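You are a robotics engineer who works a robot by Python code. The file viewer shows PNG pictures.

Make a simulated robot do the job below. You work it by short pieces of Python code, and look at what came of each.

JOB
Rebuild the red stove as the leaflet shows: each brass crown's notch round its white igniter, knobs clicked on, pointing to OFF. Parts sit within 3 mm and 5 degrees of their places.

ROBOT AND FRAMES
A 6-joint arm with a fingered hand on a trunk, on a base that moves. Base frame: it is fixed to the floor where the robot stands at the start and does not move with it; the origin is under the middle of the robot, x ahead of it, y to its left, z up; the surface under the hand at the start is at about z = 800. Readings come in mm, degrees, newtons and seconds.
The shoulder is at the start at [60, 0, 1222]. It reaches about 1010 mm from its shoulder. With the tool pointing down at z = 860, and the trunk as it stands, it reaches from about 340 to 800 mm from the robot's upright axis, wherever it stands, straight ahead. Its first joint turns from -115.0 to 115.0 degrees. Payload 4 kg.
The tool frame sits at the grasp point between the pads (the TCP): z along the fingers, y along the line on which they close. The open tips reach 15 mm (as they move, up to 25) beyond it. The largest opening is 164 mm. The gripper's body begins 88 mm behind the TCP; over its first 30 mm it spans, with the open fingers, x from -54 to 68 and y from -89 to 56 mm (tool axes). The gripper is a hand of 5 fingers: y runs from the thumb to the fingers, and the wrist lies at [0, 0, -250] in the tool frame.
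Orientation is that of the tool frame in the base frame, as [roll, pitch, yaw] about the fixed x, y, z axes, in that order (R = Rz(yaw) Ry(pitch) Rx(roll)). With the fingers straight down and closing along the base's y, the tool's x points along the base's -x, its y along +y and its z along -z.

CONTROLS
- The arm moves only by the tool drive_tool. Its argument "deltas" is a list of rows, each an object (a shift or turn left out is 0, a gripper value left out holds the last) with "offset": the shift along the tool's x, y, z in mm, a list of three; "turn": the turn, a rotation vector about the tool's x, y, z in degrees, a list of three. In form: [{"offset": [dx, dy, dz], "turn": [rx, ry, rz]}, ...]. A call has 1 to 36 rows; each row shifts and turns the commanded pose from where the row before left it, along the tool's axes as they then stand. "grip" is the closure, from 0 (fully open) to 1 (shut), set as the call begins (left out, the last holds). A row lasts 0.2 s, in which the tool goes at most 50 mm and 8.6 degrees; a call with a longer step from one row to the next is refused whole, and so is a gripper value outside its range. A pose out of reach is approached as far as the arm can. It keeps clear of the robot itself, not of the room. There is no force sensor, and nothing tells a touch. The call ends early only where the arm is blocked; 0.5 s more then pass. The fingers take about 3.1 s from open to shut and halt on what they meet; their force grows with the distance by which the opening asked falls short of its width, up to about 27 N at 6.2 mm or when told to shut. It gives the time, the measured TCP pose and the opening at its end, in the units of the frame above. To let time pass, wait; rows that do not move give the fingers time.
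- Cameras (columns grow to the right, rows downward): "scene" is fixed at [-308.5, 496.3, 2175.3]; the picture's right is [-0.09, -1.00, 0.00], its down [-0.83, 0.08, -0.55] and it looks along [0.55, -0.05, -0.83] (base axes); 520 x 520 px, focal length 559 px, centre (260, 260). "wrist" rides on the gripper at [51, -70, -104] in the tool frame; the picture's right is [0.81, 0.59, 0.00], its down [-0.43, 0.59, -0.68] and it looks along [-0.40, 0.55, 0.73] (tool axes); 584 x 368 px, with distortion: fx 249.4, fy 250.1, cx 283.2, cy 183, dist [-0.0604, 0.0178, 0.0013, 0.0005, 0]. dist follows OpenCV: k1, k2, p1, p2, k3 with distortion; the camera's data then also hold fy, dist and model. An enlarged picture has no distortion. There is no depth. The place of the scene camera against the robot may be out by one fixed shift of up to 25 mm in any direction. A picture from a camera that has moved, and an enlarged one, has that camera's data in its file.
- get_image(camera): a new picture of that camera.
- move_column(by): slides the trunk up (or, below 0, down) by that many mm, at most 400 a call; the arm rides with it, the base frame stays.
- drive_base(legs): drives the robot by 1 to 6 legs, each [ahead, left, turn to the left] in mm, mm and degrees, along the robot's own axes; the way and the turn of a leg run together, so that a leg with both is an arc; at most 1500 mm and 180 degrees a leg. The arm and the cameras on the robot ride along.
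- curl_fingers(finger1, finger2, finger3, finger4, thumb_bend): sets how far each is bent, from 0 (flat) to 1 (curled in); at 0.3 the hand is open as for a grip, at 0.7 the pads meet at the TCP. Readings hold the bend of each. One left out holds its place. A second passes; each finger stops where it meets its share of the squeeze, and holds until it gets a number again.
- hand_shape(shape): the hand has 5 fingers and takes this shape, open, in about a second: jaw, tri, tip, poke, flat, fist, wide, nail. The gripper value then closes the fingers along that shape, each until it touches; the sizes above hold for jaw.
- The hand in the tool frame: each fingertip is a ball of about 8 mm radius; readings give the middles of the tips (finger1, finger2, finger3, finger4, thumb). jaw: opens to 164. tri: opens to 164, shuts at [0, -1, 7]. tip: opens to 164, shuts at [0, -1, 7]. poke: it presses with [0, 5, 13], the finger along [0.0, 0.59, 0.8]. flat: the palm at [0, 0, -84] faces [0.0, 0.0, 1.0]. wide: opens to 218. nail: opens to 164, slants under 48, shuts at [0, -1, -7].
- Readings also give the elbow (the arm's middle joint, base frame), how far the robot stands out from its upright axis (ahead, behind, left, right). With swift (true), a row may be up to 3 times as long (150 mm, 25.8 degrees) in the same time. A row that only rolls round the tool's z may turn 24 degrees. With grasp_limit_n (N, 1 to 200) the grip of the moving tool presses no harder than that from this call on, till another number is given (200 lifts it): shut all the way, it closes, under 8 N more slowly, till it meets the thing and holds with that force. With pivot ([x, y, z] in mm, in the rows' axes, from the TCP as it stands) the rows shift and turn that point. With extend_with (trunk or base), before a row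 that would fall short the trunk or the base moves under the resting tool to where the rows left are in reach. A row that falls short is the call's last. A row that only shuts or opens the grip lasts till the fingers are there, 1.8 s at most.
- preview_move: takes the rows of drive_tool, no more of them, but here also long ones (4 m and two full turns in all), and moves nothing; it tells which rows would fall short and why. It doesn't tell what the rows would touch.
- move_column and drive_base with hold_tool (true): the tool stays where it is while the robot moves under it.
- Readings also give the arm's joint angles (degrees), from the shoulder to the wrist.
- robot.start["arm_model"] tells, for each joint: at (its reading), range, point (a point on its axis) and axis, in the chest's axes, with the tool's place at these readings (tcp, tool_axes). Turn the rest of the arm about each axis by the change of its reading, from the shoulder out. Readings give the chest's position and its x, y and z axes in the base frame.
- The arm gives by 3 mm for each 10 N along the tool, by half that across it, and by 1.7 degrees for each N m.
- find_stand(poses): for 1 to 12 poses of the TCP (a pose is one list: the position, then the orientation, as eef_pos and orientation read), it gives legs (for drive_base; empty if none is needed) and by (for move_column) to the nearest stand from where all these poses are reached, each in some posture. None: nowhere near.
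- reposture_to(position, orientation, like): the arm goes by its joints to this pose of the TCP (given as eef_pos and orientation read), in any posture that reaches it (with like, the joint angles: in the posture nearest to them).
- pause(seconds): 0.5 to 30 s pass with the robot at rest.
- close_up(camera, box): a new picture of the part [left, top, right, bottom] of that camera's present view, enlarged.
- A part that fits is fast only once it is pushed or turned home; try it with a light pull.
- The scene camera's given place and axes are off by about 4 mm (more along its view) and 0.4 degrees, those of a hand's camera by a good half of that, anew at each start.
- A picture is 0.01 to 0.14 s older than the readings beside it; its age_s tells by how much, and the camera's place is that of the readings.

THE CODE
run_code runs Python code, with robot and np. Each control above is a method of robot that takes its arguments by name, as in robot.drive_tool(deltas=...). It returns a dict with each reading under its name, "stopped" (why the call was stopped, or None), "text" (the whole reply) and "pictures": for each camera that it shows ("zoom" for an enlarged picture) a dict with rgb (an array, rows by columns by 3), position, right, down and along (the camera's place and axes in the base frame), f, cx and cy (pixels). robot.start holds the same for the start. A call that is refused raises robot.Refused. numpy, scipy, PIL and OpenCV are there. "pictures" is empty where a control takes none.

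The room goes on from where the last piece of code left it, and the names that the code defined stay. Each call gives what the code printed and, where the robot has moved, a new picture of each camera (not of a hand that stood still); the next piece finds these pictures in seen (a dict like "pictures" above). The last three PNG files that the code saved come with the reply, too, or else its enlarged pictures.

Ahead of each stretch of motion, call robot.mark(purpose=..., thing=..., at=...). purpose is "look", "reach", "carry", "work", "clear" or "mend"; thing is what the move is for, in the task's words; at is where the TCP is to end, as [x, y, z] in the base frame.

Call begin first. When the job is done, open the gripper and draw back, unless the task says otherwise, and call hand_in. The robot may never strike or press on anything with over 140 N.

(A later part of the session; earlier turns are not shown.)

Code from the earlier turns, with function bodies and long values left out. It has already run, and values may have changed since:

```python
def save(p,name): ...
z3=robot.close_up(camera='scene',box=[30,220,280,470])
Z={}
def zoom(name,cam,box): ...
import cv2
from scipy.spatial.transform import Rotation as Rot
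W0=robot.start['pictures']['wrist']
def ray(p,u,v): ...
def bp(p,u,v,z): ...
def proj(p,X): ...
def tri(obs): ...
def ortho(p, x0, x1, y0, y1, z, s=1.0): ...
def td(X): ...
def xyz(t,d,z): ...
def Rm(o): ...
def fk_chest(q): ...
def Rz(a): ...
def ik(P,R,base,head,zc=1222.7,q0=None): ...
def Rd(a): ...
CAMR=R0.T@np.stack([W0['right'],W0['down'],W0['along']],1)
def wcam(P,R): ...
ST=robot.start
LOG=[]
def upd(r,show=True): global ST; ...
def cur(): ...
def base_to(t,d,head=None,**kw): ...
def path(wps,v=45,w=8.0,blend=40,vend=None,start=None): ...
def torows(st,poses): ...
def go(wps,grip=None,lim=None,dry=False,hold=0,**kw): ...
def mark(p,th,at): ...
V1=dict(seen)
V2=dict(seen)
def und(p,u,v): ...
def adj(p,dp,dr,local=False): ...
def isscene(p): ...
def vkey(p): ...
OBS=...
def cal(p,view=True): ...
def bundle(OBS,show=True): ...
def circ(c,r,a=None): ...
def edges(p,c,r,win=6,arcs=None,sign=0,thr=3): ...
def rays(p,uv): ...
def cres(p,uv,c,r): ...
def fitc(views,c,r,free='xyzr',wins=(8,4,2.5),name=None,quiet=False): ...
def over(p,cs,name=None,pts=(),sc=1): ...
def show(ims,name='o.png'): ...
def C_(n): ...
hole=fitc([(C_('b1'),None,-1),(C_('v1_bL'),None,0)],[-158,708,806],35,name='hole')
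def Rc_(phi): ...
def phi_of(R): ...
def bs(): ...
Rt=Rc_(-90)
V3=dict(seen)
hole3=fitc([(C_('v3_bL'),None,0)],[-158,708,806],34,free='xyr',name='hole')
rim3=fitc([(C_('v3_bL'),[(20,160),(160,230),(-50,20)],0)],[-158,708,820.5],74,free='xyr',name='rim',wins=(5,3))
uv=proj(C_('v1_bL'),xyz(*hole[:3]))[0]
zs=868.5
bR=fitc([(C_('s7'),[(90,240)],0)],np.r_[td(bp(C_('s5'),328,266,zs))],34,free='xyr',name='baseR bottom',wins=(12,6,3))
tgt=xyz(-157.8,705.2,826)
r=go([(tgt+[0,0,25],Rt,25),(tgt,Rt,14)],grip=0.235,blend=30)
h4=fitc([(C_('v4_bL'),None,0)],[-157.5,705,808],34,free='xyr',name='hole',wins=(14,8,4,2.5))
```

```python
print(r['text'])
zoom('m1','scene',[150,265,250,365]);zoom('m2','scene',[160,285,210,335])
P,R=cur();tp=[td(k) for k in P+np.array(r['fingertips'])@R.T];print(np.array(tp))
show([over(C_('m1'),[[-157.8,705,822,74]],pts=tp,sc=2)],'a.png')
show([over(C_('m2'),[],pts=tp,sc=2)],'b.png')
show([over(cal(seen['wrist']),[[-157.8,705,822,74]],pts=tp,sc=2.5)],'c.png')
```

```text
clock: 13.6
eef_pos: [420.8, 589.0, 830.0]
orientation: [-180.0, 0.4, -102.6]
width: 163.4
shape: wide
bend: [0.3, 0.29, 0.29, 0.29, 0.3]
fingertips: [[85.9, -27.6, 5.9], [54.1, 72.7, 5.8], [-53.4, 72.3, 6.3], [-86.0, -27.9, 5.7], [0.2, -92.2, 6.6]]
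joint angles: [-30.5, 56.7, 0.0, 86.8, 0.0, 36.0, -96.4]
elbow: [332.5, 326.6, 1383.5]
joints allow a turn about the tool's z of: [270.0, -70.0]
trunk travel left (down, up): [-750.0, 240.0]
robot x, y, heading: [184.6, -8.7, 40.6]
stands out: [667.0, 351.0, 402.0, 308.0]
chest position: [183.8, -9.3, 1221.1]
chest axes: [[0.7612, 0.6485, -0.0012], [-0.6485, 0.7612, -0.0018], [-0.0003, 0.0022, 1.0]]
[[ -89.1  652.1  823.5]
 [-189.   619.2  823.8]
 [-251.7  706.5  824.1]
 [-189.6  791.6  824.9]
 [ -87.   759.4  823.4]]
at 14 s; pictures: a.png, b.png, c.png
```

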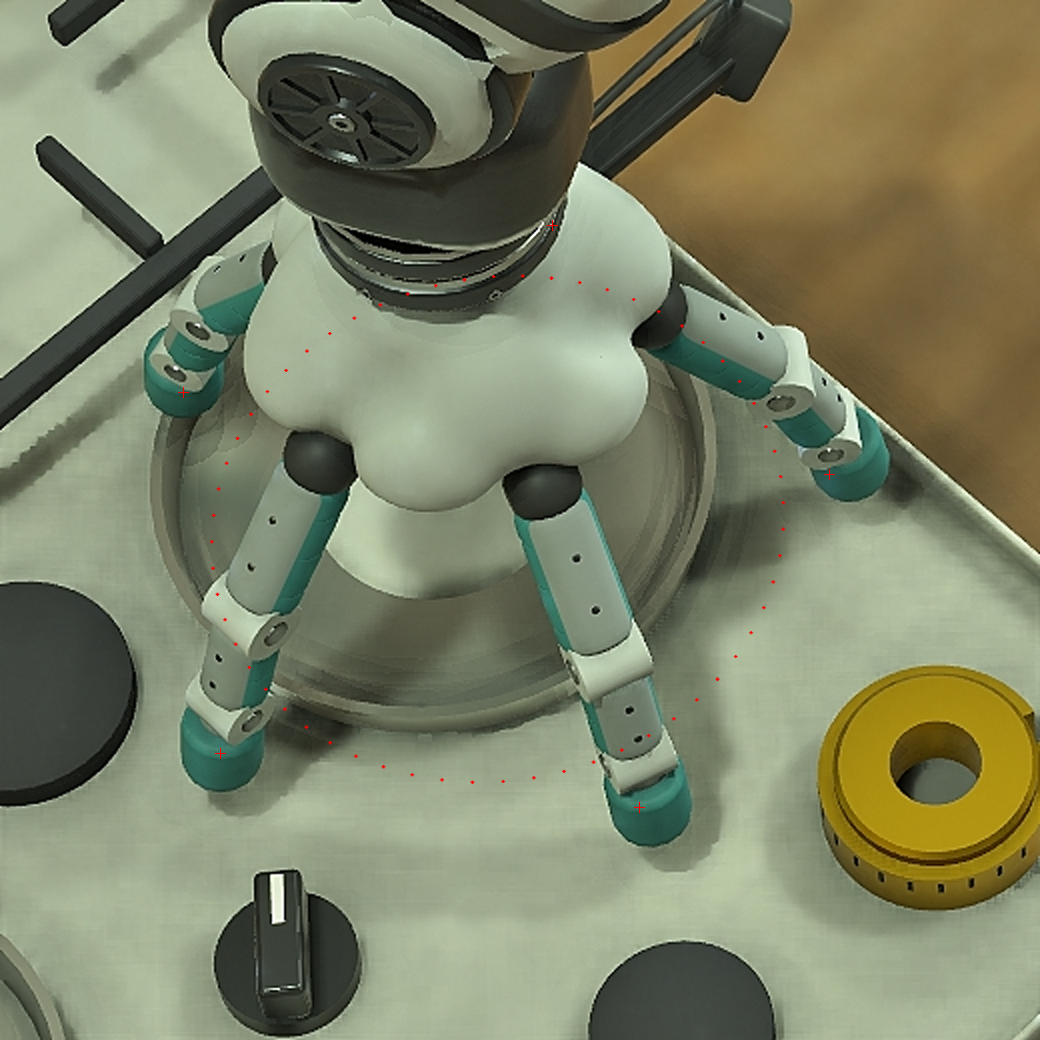

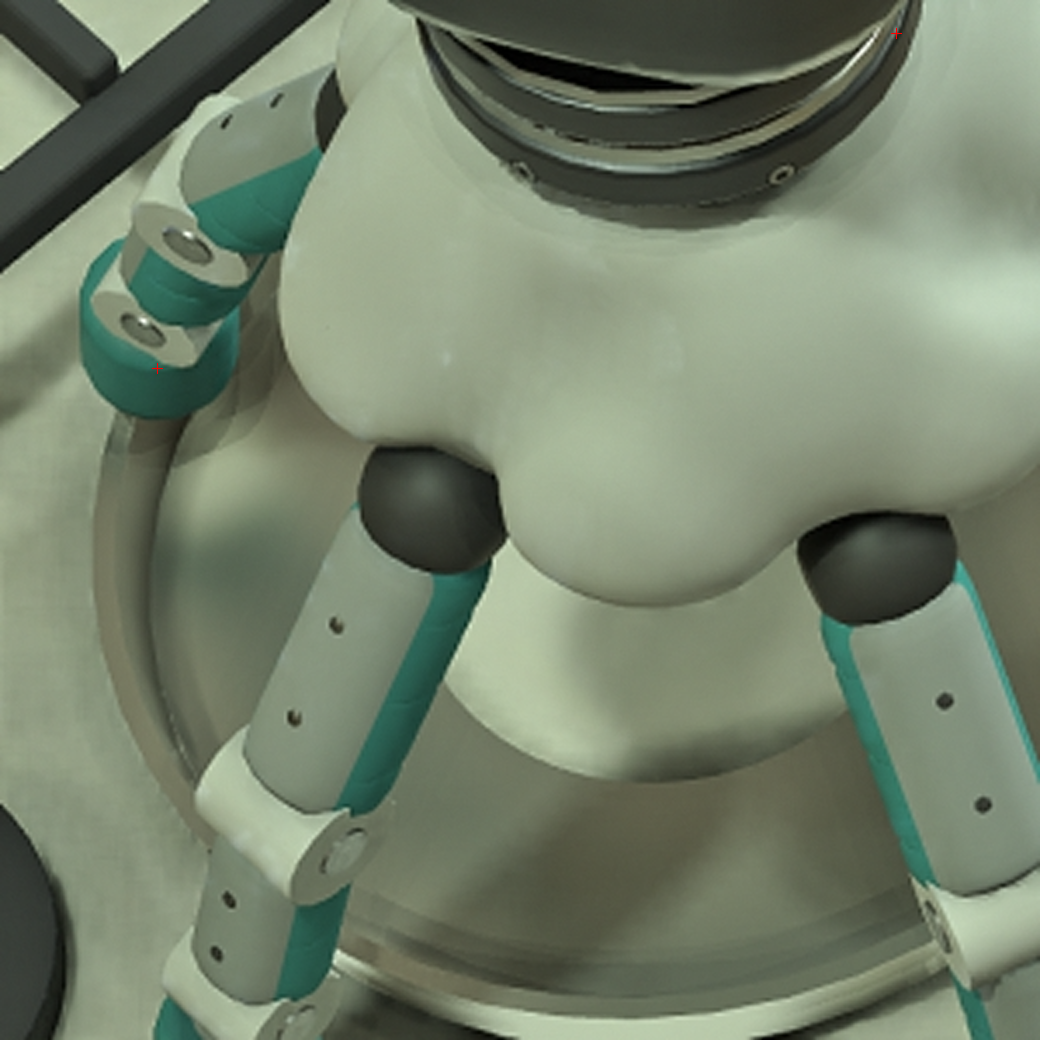

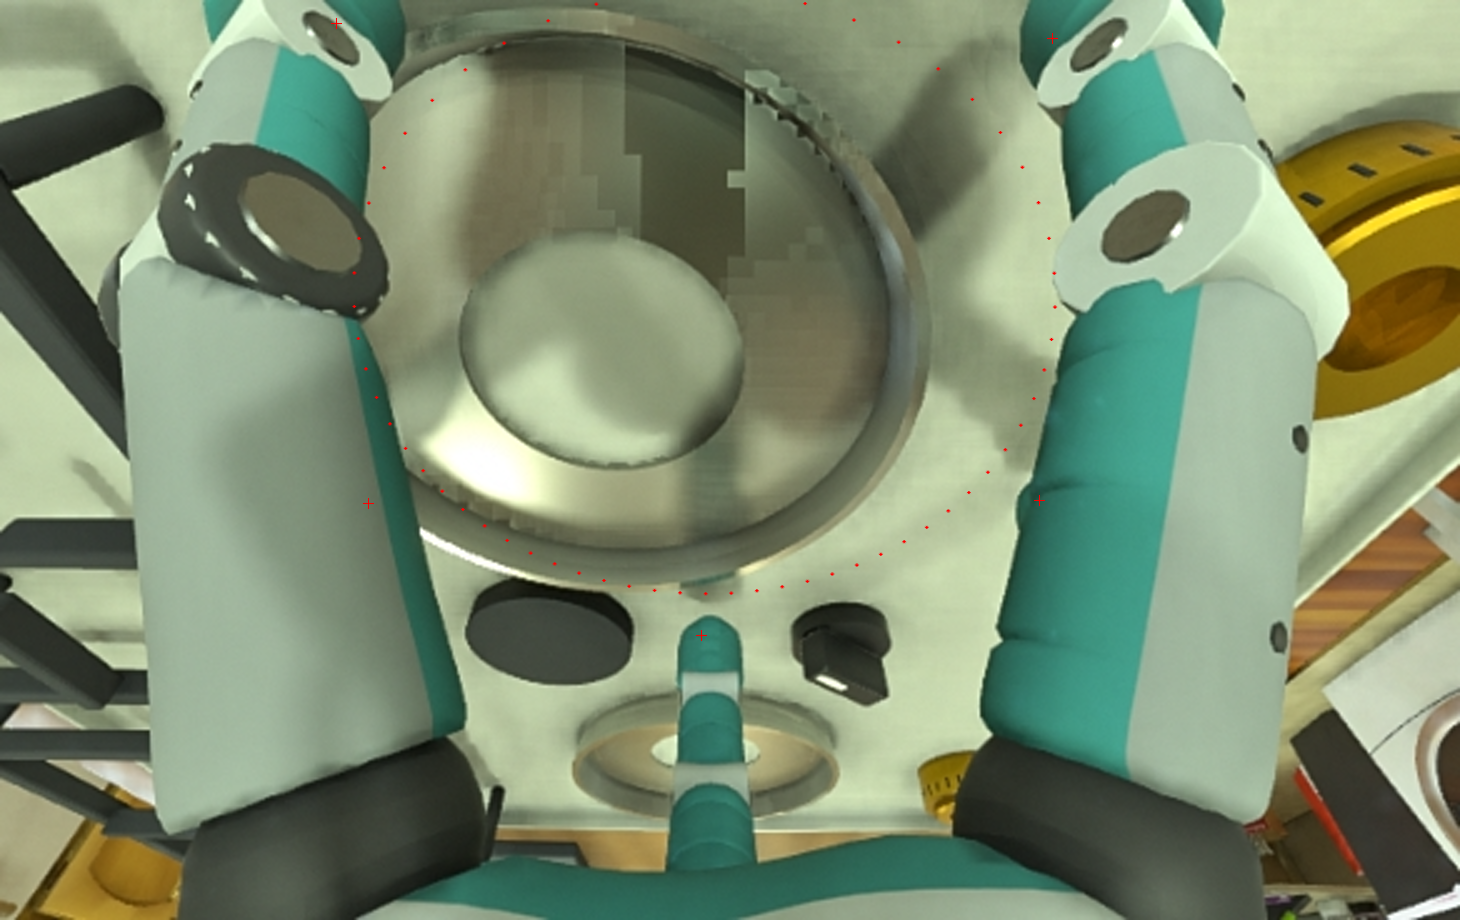

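```python
zt=zoom('m3','scene',[30,220,280,470]);z0=z3['pictures']['zoom']
df=np.abs(zt['rgb'].astype(int)-z0['rgb'].astype(int)).clip(0,85).astype('uint8')*3
show([cv2.resize(df,None,fx=2,fy=2)],'a.png')
print(td(bp(C_('v4_bL'),210,156,807)))
h4=fitc([(C_('v4_bL'),None,0)],np.r_[td(bp(C_('v4_bL'),212,163,807))],34,free='xyr',name='hole',wins=(14,8,4,2.5))
h4s=fitc([(C_('m1'),[(90,170)],-1)],h4[:3],34.3,free='xy',name='hole',wins=(8,4,2.5))
show([over(C_('v4_bL'),[h4,np.r_[h4[:2],822,74]],sc=1.5),over(C_('m1'),[h4,np.r_[h4[:2],822,74]],sc=1.5)],'b.png')
for l in LOG[-3:]: print(l['clock'],l['eef_pos'],l['joint angles'])
def fkw(l):
    p,Rt_,_=fk_chest(l['joint angles']);A=np.array(l['chest axes']).T;return np.array(l['chest position'])+A@p,A@Rt_
for l in LOG: p,Rr=fkw(l);print(td(p-l['eef_pos']),Rot.from_matrix(Rr@Rm(l['orientation']).T).as_rotvec(degrees=True))
```

```text
[-155.5  729.5  807. ]
hole [-161.36, 729.95, 807.0, 33.7] n [105] med 0.14
Traceback (most recent call last):
  File "code26", line 6, in <module>
    h4s=fitc([(C_('m1'),[(90,170)],-1)],h4[:3],34.3,free='xy',name='hole',wins=(8,4,2.5))
  File "code20", line 32, in fitc
    s=least_squares(f,x[idx],loss='cauchy',f_scale=.3);x[idx]=s.x
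  File "code20", line 31, in f
    xx=x.copy();xx[idx]=y;return np.concatenate([cres(v[0],e,xyz(*xx[:3]),xx[3]) for v,e in zip(views,E) if len(e)])
                                 ~~~~~~~~~~~~~~^^^^^^^^^^^^^^^^^^^^^^^^^^^^^^^^^^^^^^^^^^^^^^^^^^^^^^^^^^^^^^^^^^^^^
ValueError: need at least one array to concatenate
at 14 s; pictures: a.png
```

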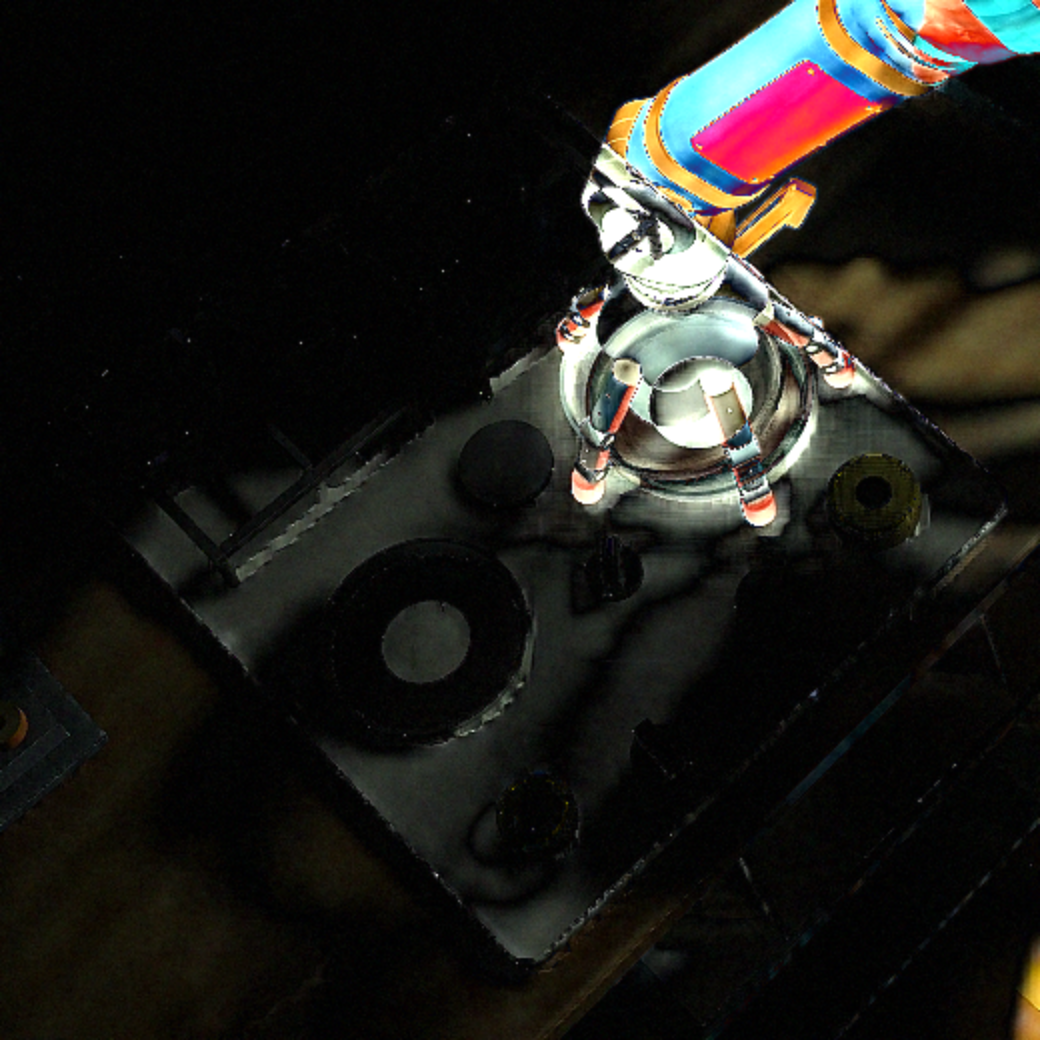

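```python
show([over(C_('v4_bL'),[h4,np.r_[h4[:2],821,74]],sc=1.5),over(C_('m1'),[h4,np.r_[h4[:2],821,74]],sc=1.5)],'a.png')
def fkw(l):
    p,Rt_,_=fk_chest(l['joint angles']);A=np.array(l['chest axes']).T;return np.array(l['chest position'])+A@p,A@Rt_
for l in LOG: p,Rr=fkw(l);print(l['clock'],td(p-l['eef_pos']),Rot.from_matrix(Rr@Rm(l['orientation']).T).as_rotvec(degrees=True))
zoom('m4','scene',[215,292,250,327]);zoom('m5','scene',[195,325,225,355]);show([over(C_('m4'),[],pts=tp),over(C_('m5'),[],pts=tp)],'b.png')
zoom('m6','wrist',[225,215,345,290]);zoom('m7','wrist',[60,0,220,100]);show([over(C_('m6'),[],pts=tp,sc=1.5),over(C_('m7'),[],pts=tp,sc=1.5)],'c.png')
```

```text
2.3 [ 1.6 -1.4  1.8] [ 0.2 -0.2 -0.1]
3.2 [ 1.9 -2.2 -0.1] [ 0.1  0.1 -0.1]
7.5 [ 2.2 -1.9  3.9] [ 0.2 -0.   0. ]
12.1 [ 0.9 -2.4  0.9] [-0.  0.  0.]
13.6 [ 4.2 -1.4  0.7] [ 0.1 -0.1 -0.1]
at 14 s; pictures: a.png, b.png, c.png
```

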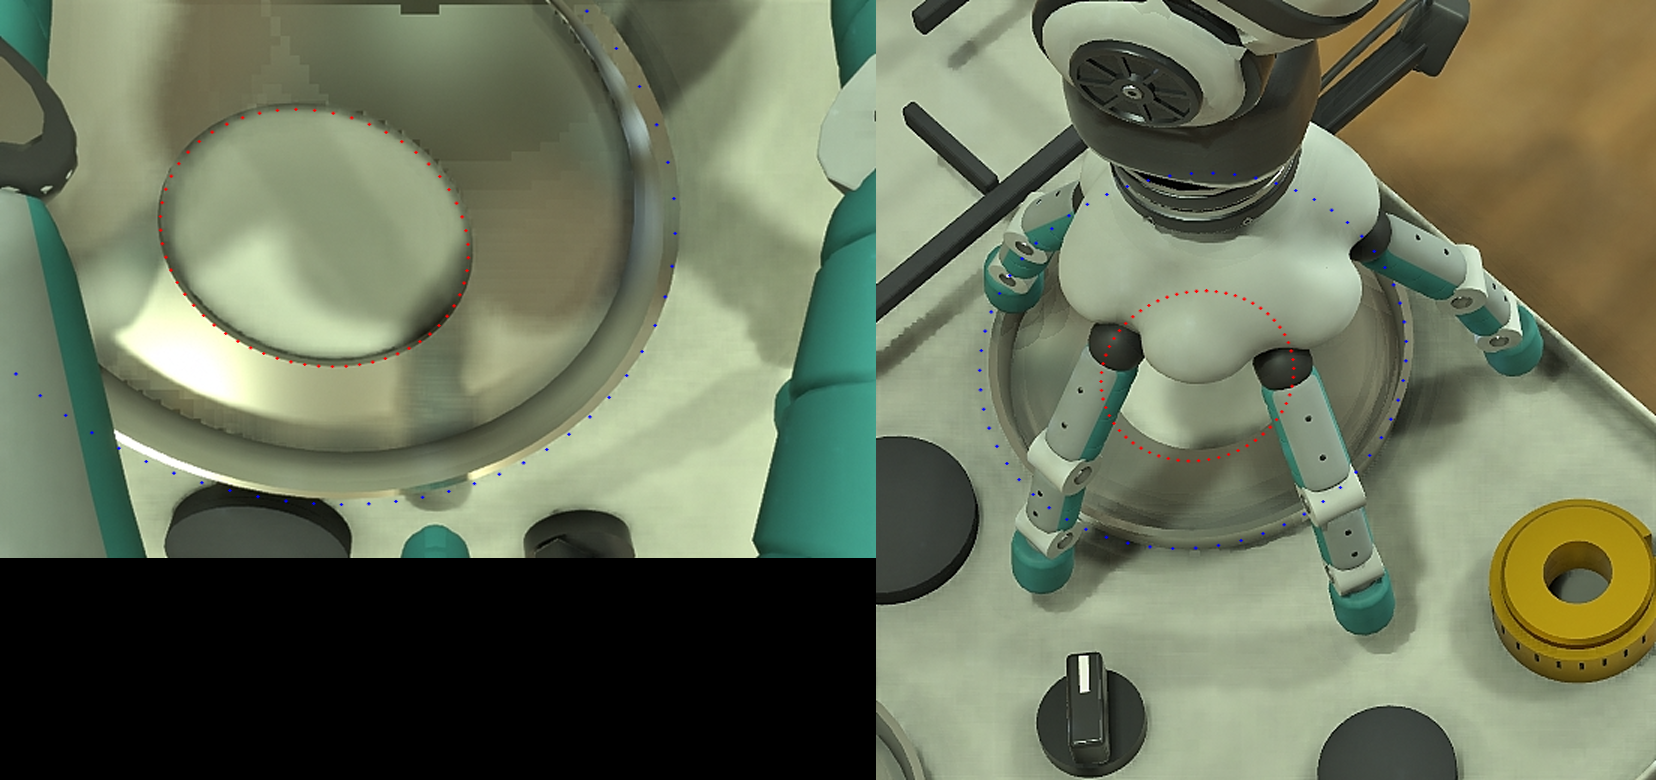

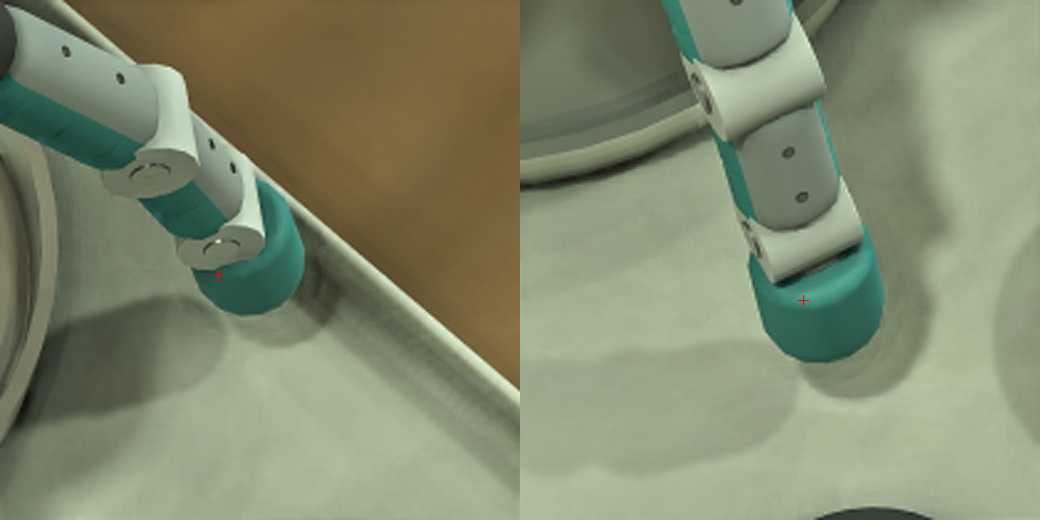

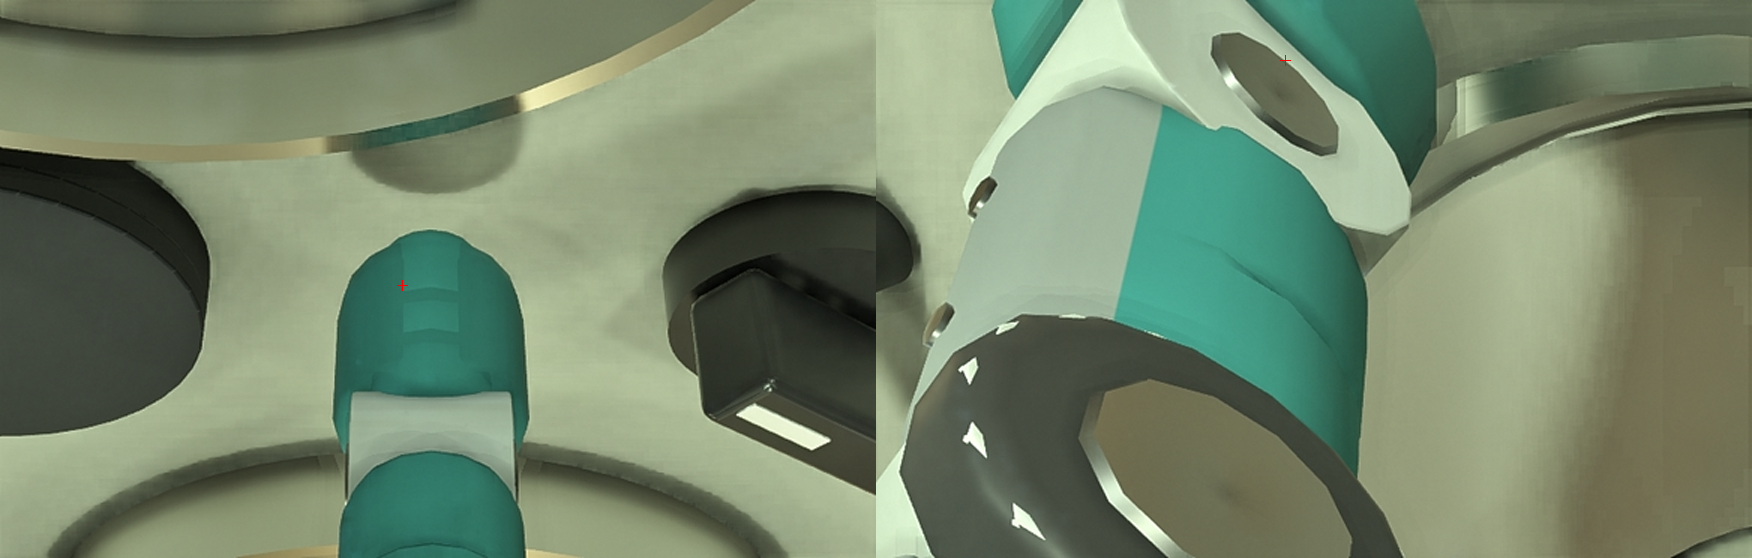

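```python
for z in (805,810,815,820):
    print(z,[td(bp(C_('m4'),u,v,z))[:2].round(1).tolist() for u,v in [(300,207),(500,375)]],[td(bp(C_('v1_bL'),u,v,z))[:2].round(1).tolist() for u,v in [(8,152),(165,12)]],td(bp(C_('v1_crL'),30,30,z))[:2])
CAMP=np.array([51,-70,-104.])
for nm,l,w in [('V1',LOG[1],V1['wrist']),('V2',LOG[2],V2['wrist']),('V3',LOG[3],V3['wrist']),('V4',LOG[4],seen['wrist'])]:
    Rr=Rm(l['orientation']);M=np.stack([w['right'],w['down'],w['along']],1)
    print(nm,Rr.T@(w['position']-l['eef_pos']),Rot.from_matrix(CAMR.T@Rr.T@M).as_rotvec(degrees=True).round(2).tolist(),td(w['position']-Rr@CAMP-fkw(l)[0]))
print(r['pictures'].keys())
if 'wrist' in r['pictures']: print(r['pictures']['wrist']['position'],seen['wrist']['position'])
```

```text
805 [[-62.0, 659.0], [-61.6, 607.6]] [[-71.7, 786.6], [-70.5, 693.6]] [-70.3 596.6]
810 [[-63.9, 656.9], [-63.5, 605.7]] [[-70.8, 783.0], [-69.7, 691.4]] [-69.5 595.9]
815 [[-65.7, 654.8], [-65.3, 603.8]] [[-70.0, 779.5], [-68.8, 689.3]] [-68.7 595.3]
820 [[-67.6, 652.7], [-67.2, 601.9]] [[-69.2, 775.9], [-68.0, 687.1]] [-67.9 594.6]
V1 [  51.6  -70.6 -101.7] [-0.03, 0.08, 0.1] [-1.3  1.6 -2.2]
V2 [  49.5  -69.9 -106.4] [-0.02, 0.06, -0.08] [-4.8  1.2 -2.9]
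V3 [  52.1  -66.5 -103.6] [-0.0, 0.18, -0.01] [-3.1 -0.6 -1.3]
V4 [  52.1  -68.8 -103.1] [0.21, 0.17, -0.05] [-4.6 -0.2 -1.7]
dict_keys([])
at 14 s; pictures: none, as the robot has not moved
```

```python
FKOFF=[]
EST={}
def est(verbose=False):
    w=robot.get_image(camera='wrist')['pictures']['wrist']
    Re=Rm(ST['orientation']);pf,Rf=fkw(ST);M=np.stack([w['right'],w['down'],w['along']],1)
    U,_,Vt=np.linalg.svd(Re+Rf+M@CAMR0.T);R=U@Vt
    pc=w['position']-R@CAMP;pe=np.array(ST['eef_pos'])
    if EST.get('clock')!=ST['clock']: FKOFF.append((pc+pe)/2-pf)
    P=(pc+pe+2*(pf+np.mean(FKOFF[-12:],0)))/4
    EST.update(P=P,R=R,clock=ST['clock'],w=w)
    if verbose: print('est',td(P),'phi',round(phi_of(R),2),'tilt',td(R[:,2])[:2]*57.3,'| eef',td(pe-P),'cam',td(pc-P),'fk',td(pf+np.mean(FKOFF[-12:],0)-P))
    return P,R
rr=[]
for l,w in [(robot.start,W0),(LOG[1],V1['wrist']),(LOG[2],V2['wrist']),(LOG[3],V3['wrist']),(LOG[4],seen['wrist'])]:
    Rr=Rm(l['orientation']);rr.append(Rr.T@np.stack([w['right'],w['down'],w['along']],1))
    if l is not robot.start: FKOFF.append((w['position']-Rr@CAMP+l['eef_pos'])/2-fkw(l)[0])
U,_,Vt=np.linalg.svd(np.sum(rr,0));CAMR0=U@Vt;print(CAMR0.round(4).tolist())
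def wz(name,box):
    z=dict(robot.close_up(camera='wrist',box=box)['pictures']['zoom']);P,R=EST['P'],EST['R'];M=R@CAMR0
    z.update(position=P+R@CAMP,right=M[:,0],down=M[:,1],along=M[:,2],P=P,R=R);Z[name]=z;return cal(z)
def tips(): return np.array([td(k) for k in EST['P']+np.array(ST['fingertips'])@EST['R'].T])
mark('mend','large drip pan',xyz(-160,730,822))
r=upd(robot.curl_fingers(finger4=0.48));print(r['bend'],r['fingertips'])
est(True);print(tips())
p=wz('v5_bL',[130,60,440,255])
h5=fitc([(p,None,0)],h4[:3]+[2,0,0],34,free='xyr',name='hole',wins=(14,8,4,2.5))
zoom('m8','scene',[150,265,250,365])
show([over(p,[h5],sc=1.5),over(C_('m8'),[h5],pts=tips(),sc=1.5)])
```

```text
[[0.8089, -0.4323, -0.3984], [0.5879, 0.5953, 0.5477], [0.0004, -0.6773, 0.7357]]
t 14.5 stop None td [-159.3  706.4  829.6] ori [-180.0, 0.6, -102.5] w 92.7 q [-30.5, 56.6, 0.0, 87.0, 0.0, 35.7, -96.4] base [128.9 132.5] 40.6
[0.3, 0.29, 0.29, 0.31, 0.28] [[85.9, -27.6, 5.9], [54.1, 72.7, 5.8], [-53.4, 72.3, 6.3], [-85.0, -28.3, 4.8], [0.2, -92.2, 6.6]]
est [-160.6  706.1  828.9] phi -90.16 tilt [-0.3  0.6] | eef [1.3 0.2 0.7] cam [-1.3  0.1 -0.5] fk [ 0.  -0.2 -0.1]
[[ -88.   652.7  822.1]
 [-187.9  619.8  822.4]
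 [-250.5  707.2  823.1]
 [-187.4  791.7  825.1]
 [ -85.8  760.   822.4]]
hole [-160.21, 731.36, 807.0, 33.81] n [106] med 0.13
at 15 s; pictures: scene, wrist, o.png
```

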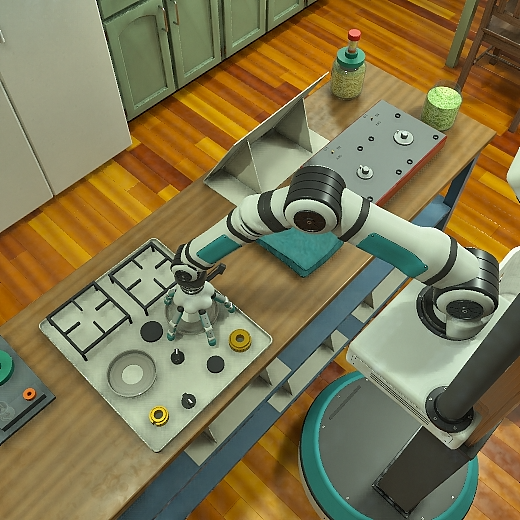

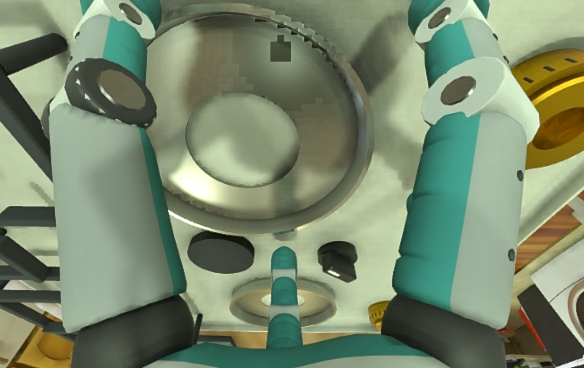

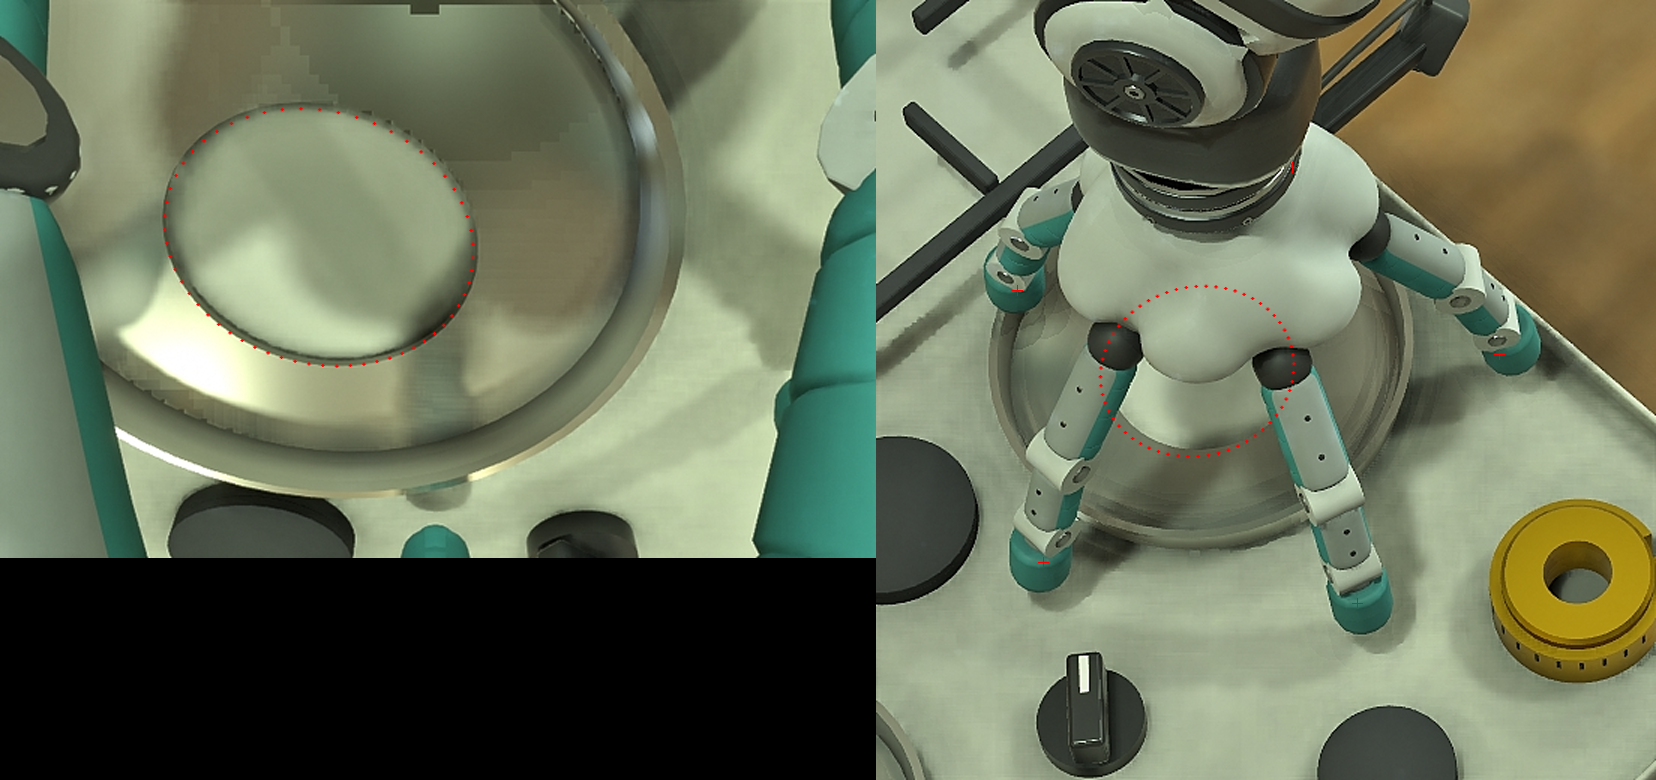

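```python
BEL={}
def go(wps,grip=None,lim=None,dry=False,hold=0,pre=0,quiet=False,**kw):
    st,poses=path(wps,start=(BEL['P'],BEL['R']),**kw);z=[dict(offset=[0,0,0],turn=[0,0,0])]
    rows=z*pre+torows(st,poses)+z*hold
    if dry:
        print(len(rows),'rows',robot.preview_move(deltas=rows[:36])['text']);return poses
    ex={}
    if grip is not None: ex['grip']=float(grip)
    if lim is not None: ex['grasp_limit_n']=lim
    for i in range(0,len(rows),36):
        r=upd(robot.drive_tool(deltas=rows[i:i+36],**ex))
        if r['stopped']: print(r['text']);break
    BEL.update(P=poses[-1][0],R=poses[-1][1]);P,R=est(True)
    print('  est-cmd',td(P-BEL['P']),td(Rot.from_matrix(R@BEL['R'].T).as_rotvec(degrees=True)).round(2).tolist())
    return r
def blend(a=.5,b=.3):
    BEL['P']=BEL['P']+a*(EST['P']-BEL['P']);BEL['R']=Rot.from_rotvec(b*Rot.from_matrix(EST['R']@BEL['R'].T).as_rotvec()).as_matrix()@BEL['R']
BEL.update(P=xyz(-159.5,705.5,826),R=Rt)
r=go([(xyz(-159.5,705.5,842),Rt,10)],blend=20,hold=2);print(r['bend'],tips())
p=wz('v6_bL',[130,40,440,235])
h6=fitc([(p,None,0)],h5[:3],34,free='xyr',name='hole',wins=(14,8,4,2.5))
zoom('m9','scene',[150,265,250,365])
show([over(p,[h6],sc=1.5),over(C_('m9'),[h6],pts=tips(),sc=1.5)])
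```

```text
t 15.6 stop None td [-159.4  704.9  843.2] ori [179.8, -0.1, -102.5] w 92.5 q [-30.4, 54.9, 0.0, 87.6, 0.3, 37.4, -96.8] base [128.9 132.4] 40.6
est [-160.   705.3  843.3] phi -90.12 tilt [-0.1 -0.1] | eef [ 0.6 -0.3 -0.1] cam [-0.7 -0.7 -0.2] fk [0.  0.5 0.2]
  est-cmd [-0.5 -0.2  1.3] [-0.13, 0.12, -0.12]
[0.29, 0.29, 0.29, 0.33, 0.29] [[ -87.3  651.8  837.4]
 [-187.2  618.8  837.7]
 [-249.9  706.1  837.2]
 [-185.5  786.5  836.6]
 [ -86.5  758.4  837. ]]
hole [-160.45, 732.73, 807.0, 33.79] n [111] med 0.18
at 16 s; pictures: scene, wrist, o.png
```

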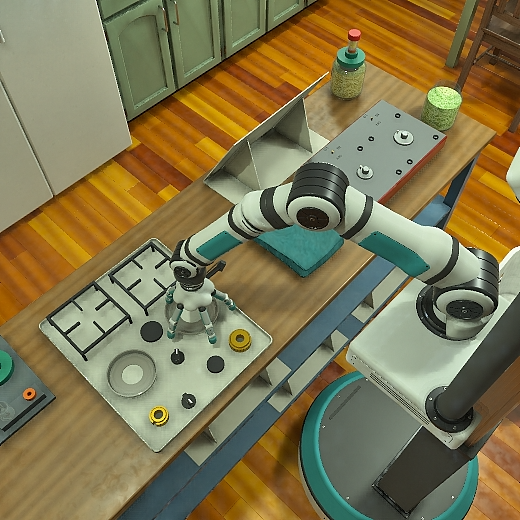

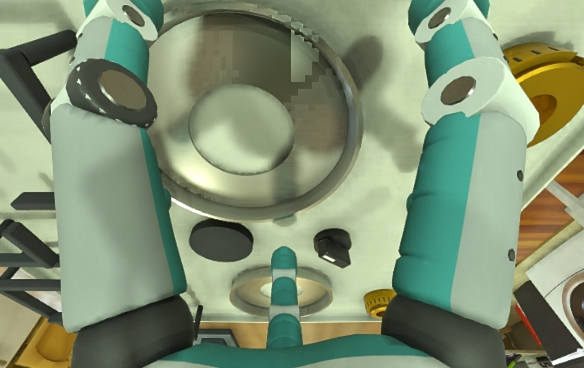

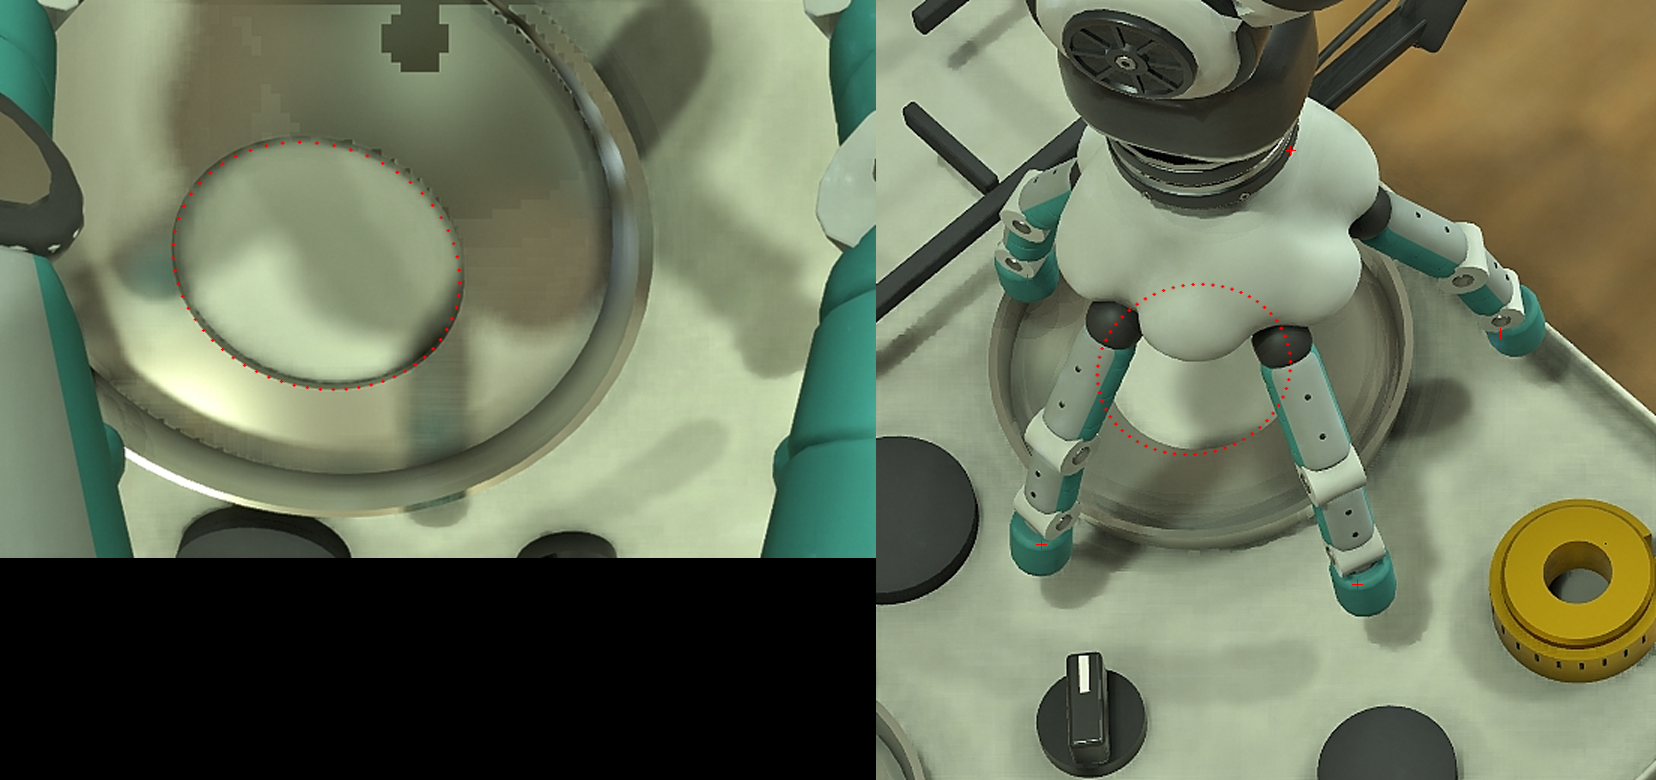

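```python
rs=fitc([(C_('b1'),[(-130,60)],1)],[-156.5,705.2,823],74,free='xyr',name='scene rim',wins=(6,3,2))
p=wz('v6_b2',[130,0,440,235])
o=[]
for z in (816,819,822): 
    o.append(fitc([(p,[(70,200)],0)],[-160.4,732.5,z],74.2,free='xyz',name='rim',wins=(5,3,2)))
show([over(p,[o[1]],sc=2),over(C_('b1'),[rs],sc=1.5)])
```

```text
scene rim [-156.37, 705.86, 823.0, 73.59] n [46] med 0.07
rim [-162.45, 733.05, 815.01, 74.2] n [43] med 0.03
rim [-158.52, 732.06, 820.68, 74.2] n [42] med 0.01
rim [-158.68, 732.0, 820.51, 74.2] n [42] med 0.01
at 16 s; pictures: o.png
```

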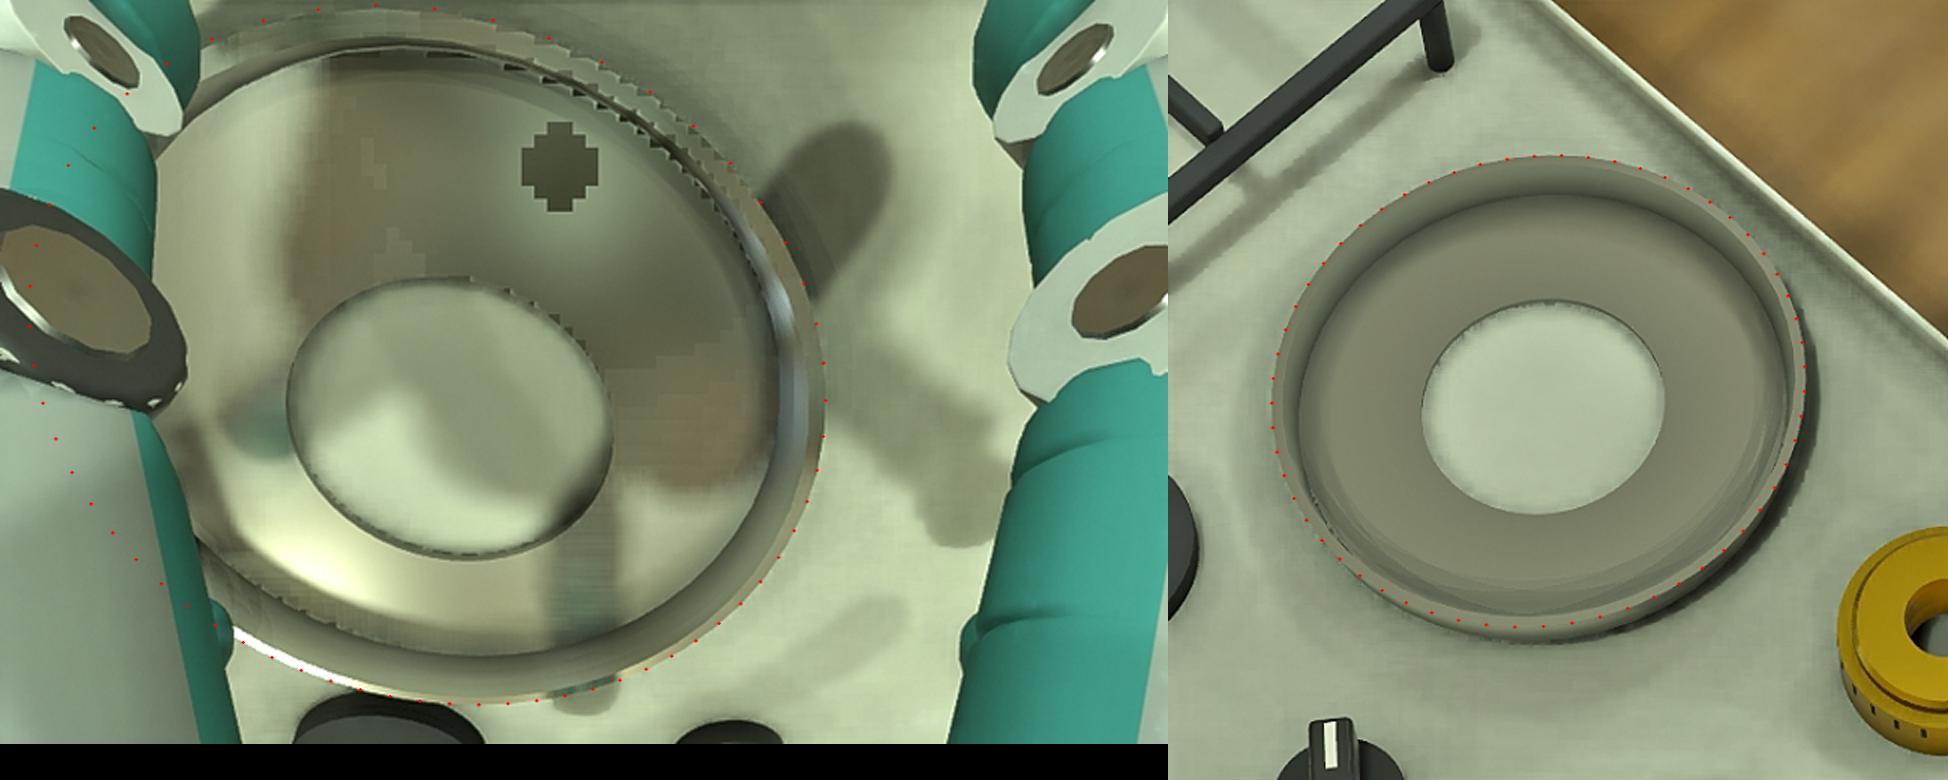

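```python
r=upd(robot.curl_fingers(finger4=0.5));print(r['bend'],r['fingertips'])
assert r['bend'][3]>0.46
blend()
c=xyz(-159.5,731.8,0)
r=go([(c+[0,0,841],Rt,18),(c+[0,0,825],Rt,8)],blend=25);print(r['bend'],tips())
p=wz('v7_bL',[130,40,440,235])
h7=fitc([(p,[(70,200)],0)],[-158.5,731.8,821.3],73.7,free='xy',name='rim',wins=(6,3,2))
zoom('m10','scene',[140,255,240,355])
show([over(p,[h7],sc=1.5),over(C_('m10'),[h7],pts=tips(),sc=1.5)])
```

```text
t 16.9 stop None td [-159.4  704.8  843.1] ori [179.8, -0.1, -102.5] w 92.4 q [-30.4, 54.9, 0.0, 87.6, 0.3, 37.5, -96.8] base [128.9 132.4] 40.6
[0.29, 0.29, 0.29, 0.48, 0.31] [[85.9, -27.6, 5.9], [54.1, 72.7, 5.8], [-53.4, 72.3, 6.3], [-49.1, -15.7, 8.3], [0.0, -90.7, 6.0]]
t 18.3 stop None td [-160.1  732.5  827.1] ori [179.8, -0.1, -102.5] w 92.4 q [-29.2, 59.8, 0.0, 80.6, 0.3, 39.6, -98.0] base [128.9 132.4] 40.6
est [-160.3  732.   826.5] phi -90.09 tilt [-0.1 -0.2] | eef [0.2 0.5 0.6] cam [-0.  -1.5 -0.7] fk [-0.1  0.5  0. ]
  est-cmd [-0.8  0.2  1.5] [-0.19, 0.12, -0.09]
[0.29, 0.29, 0.29, 0.5, 0.31] [[ -87.5  678.6  820.6]
 [-187.4  645.5  821. ]
 [-250.2  732.8  820.4]
 [-176.7  779.2  819.8]
 [ -86.8  785.2  820.2]]
rim [-158.23, 731.15, 821.3, 73.7] n [20] med 0.03
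at 18 s; pictures: scene, wrist, o.png
```

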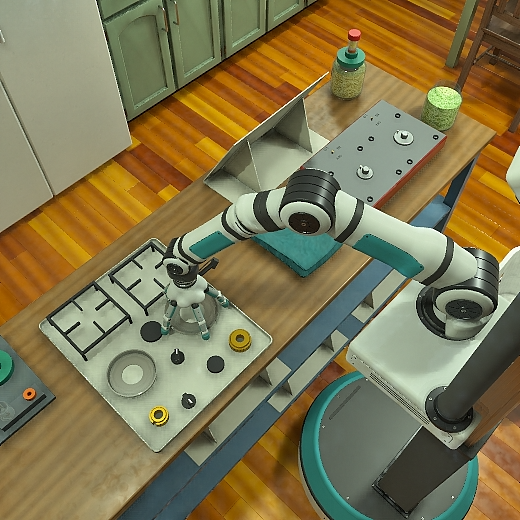

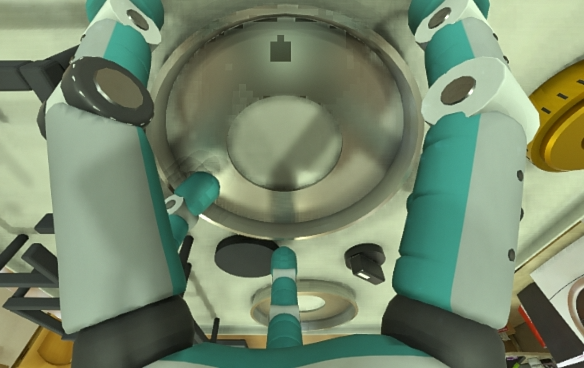

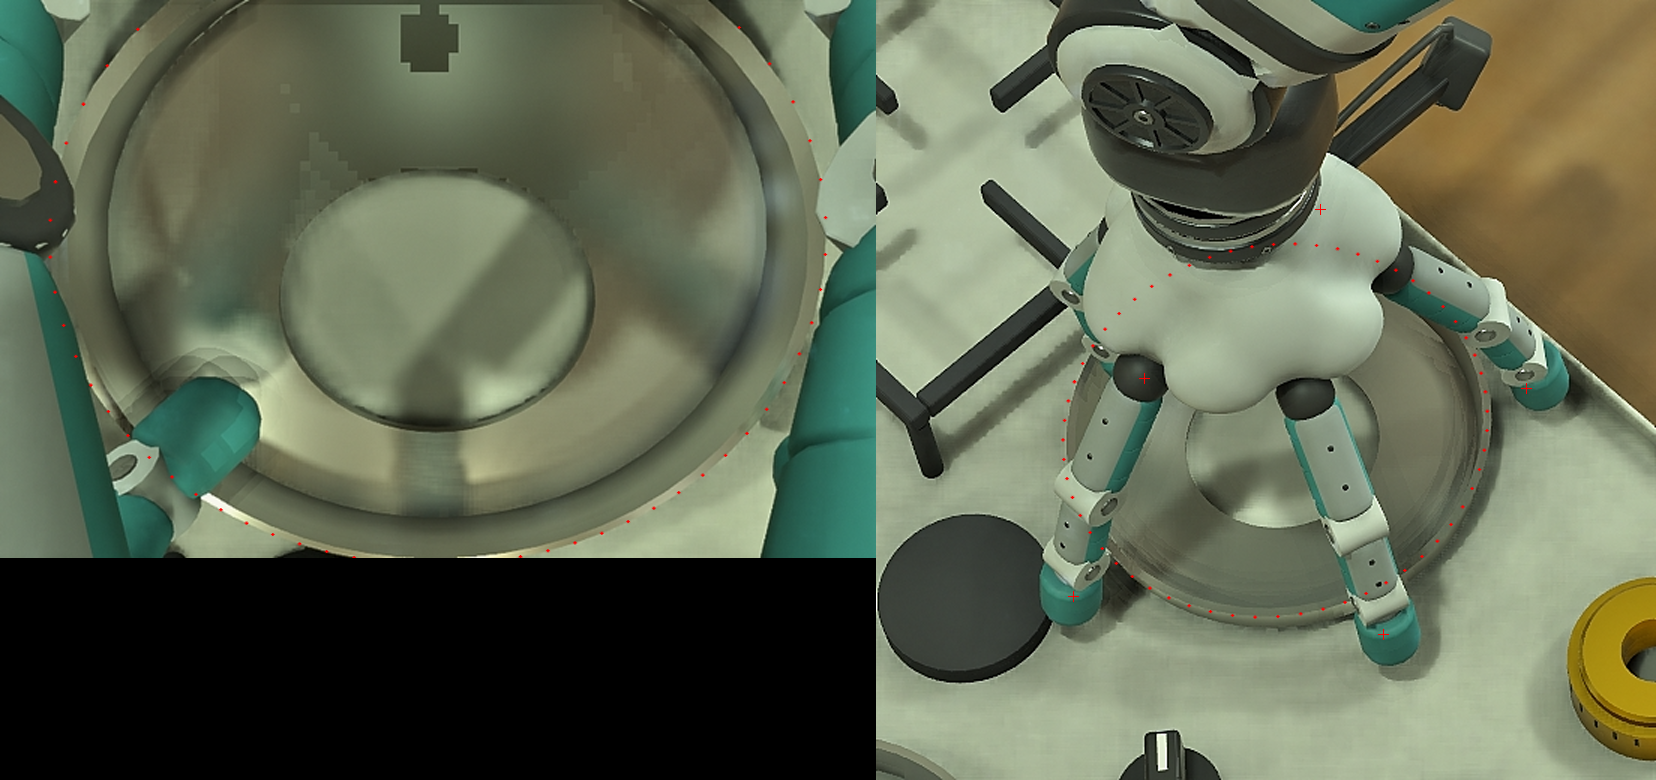

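```python
blend(.6)
r=go([(BEL['P']+xyz(2,-.5,-3.3),Rt,8)],blend=15)
r=upd(robot.curl_fingers(finger1=.45,finger2=.45,finger3=.45,thumb_bend=.45));print(r['bend'],r['fingertips'])
est(True);print(tips())
p=wz('v8_bL',[130,40,440,250])
h8=fitc([(p,[(70,200)],0)],[-158.5,731.8,821.3],73.7,free='xy',name='rim',wins=(6,3,2))
zoom('m11','scene',[140,255,240,355])
show([over(p,[h8],sc=1.5),over(C_('m11'),[h8],pts=tips(),sc=1.5)])
```

```text
t 18.7 stop None td [-158.8  731.4  824.1] ori [179.8, -0.1, -102.5] w 92.4 q [-29.1, 60.0, 0.0, 80.8, 0.3, 39.2, -98.1] base [128.9 132.4] 40.6
est [-158.7  731.8  823.6] phi -90.12 tilt [-0.1 -0.1] | eef [-0.1 -0.4  0.5] cam [ 0.1  0.6 -0.2] fk [ 0.  -0.1 -0.2]
  est-cmd [-0.7  0.4  1. ] [-0.15, 0.1, -0.12]
t 20.0 stop None td [-159.   731.2  823.9] ori [179.9, -0.1, -102.5] w 77.2 q [-29.1, 60.0, 0.0, 80.8, 0.3, 39.1, -98.0] base [128.9 132.4] 40.6
[0.36, 0.35, 0.34, 0.5, 0.36] [[74.1, -23.9, 8.8], [45.3, 64.1, 8.5], [-48.6, 66.0, 7.5], [-47.8, -14.4, 6.6], [0.4, -78.2, 8.0]]
est [-158.9  731.9  823.5] phi -90.16 tilt [-0.1 -0.1] | eef [-0.1 -0.8  0.4] cam [ 0.1  0.4 -0.2] fk [-0.   0.2 -0.1]
[[ -96.2  685.8  814.6]
 [-184.4  657.7  815.1]
 [-240.9  732.7  816.1]
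 [-175.3  779.1  816.8]
 [ -95.3  777.4  815.3]]
rim [-159.22, 733.28, 821.3, 73.7] n [30] med 0.18
at 20 s; pictures: scene, wrist, o.png
```

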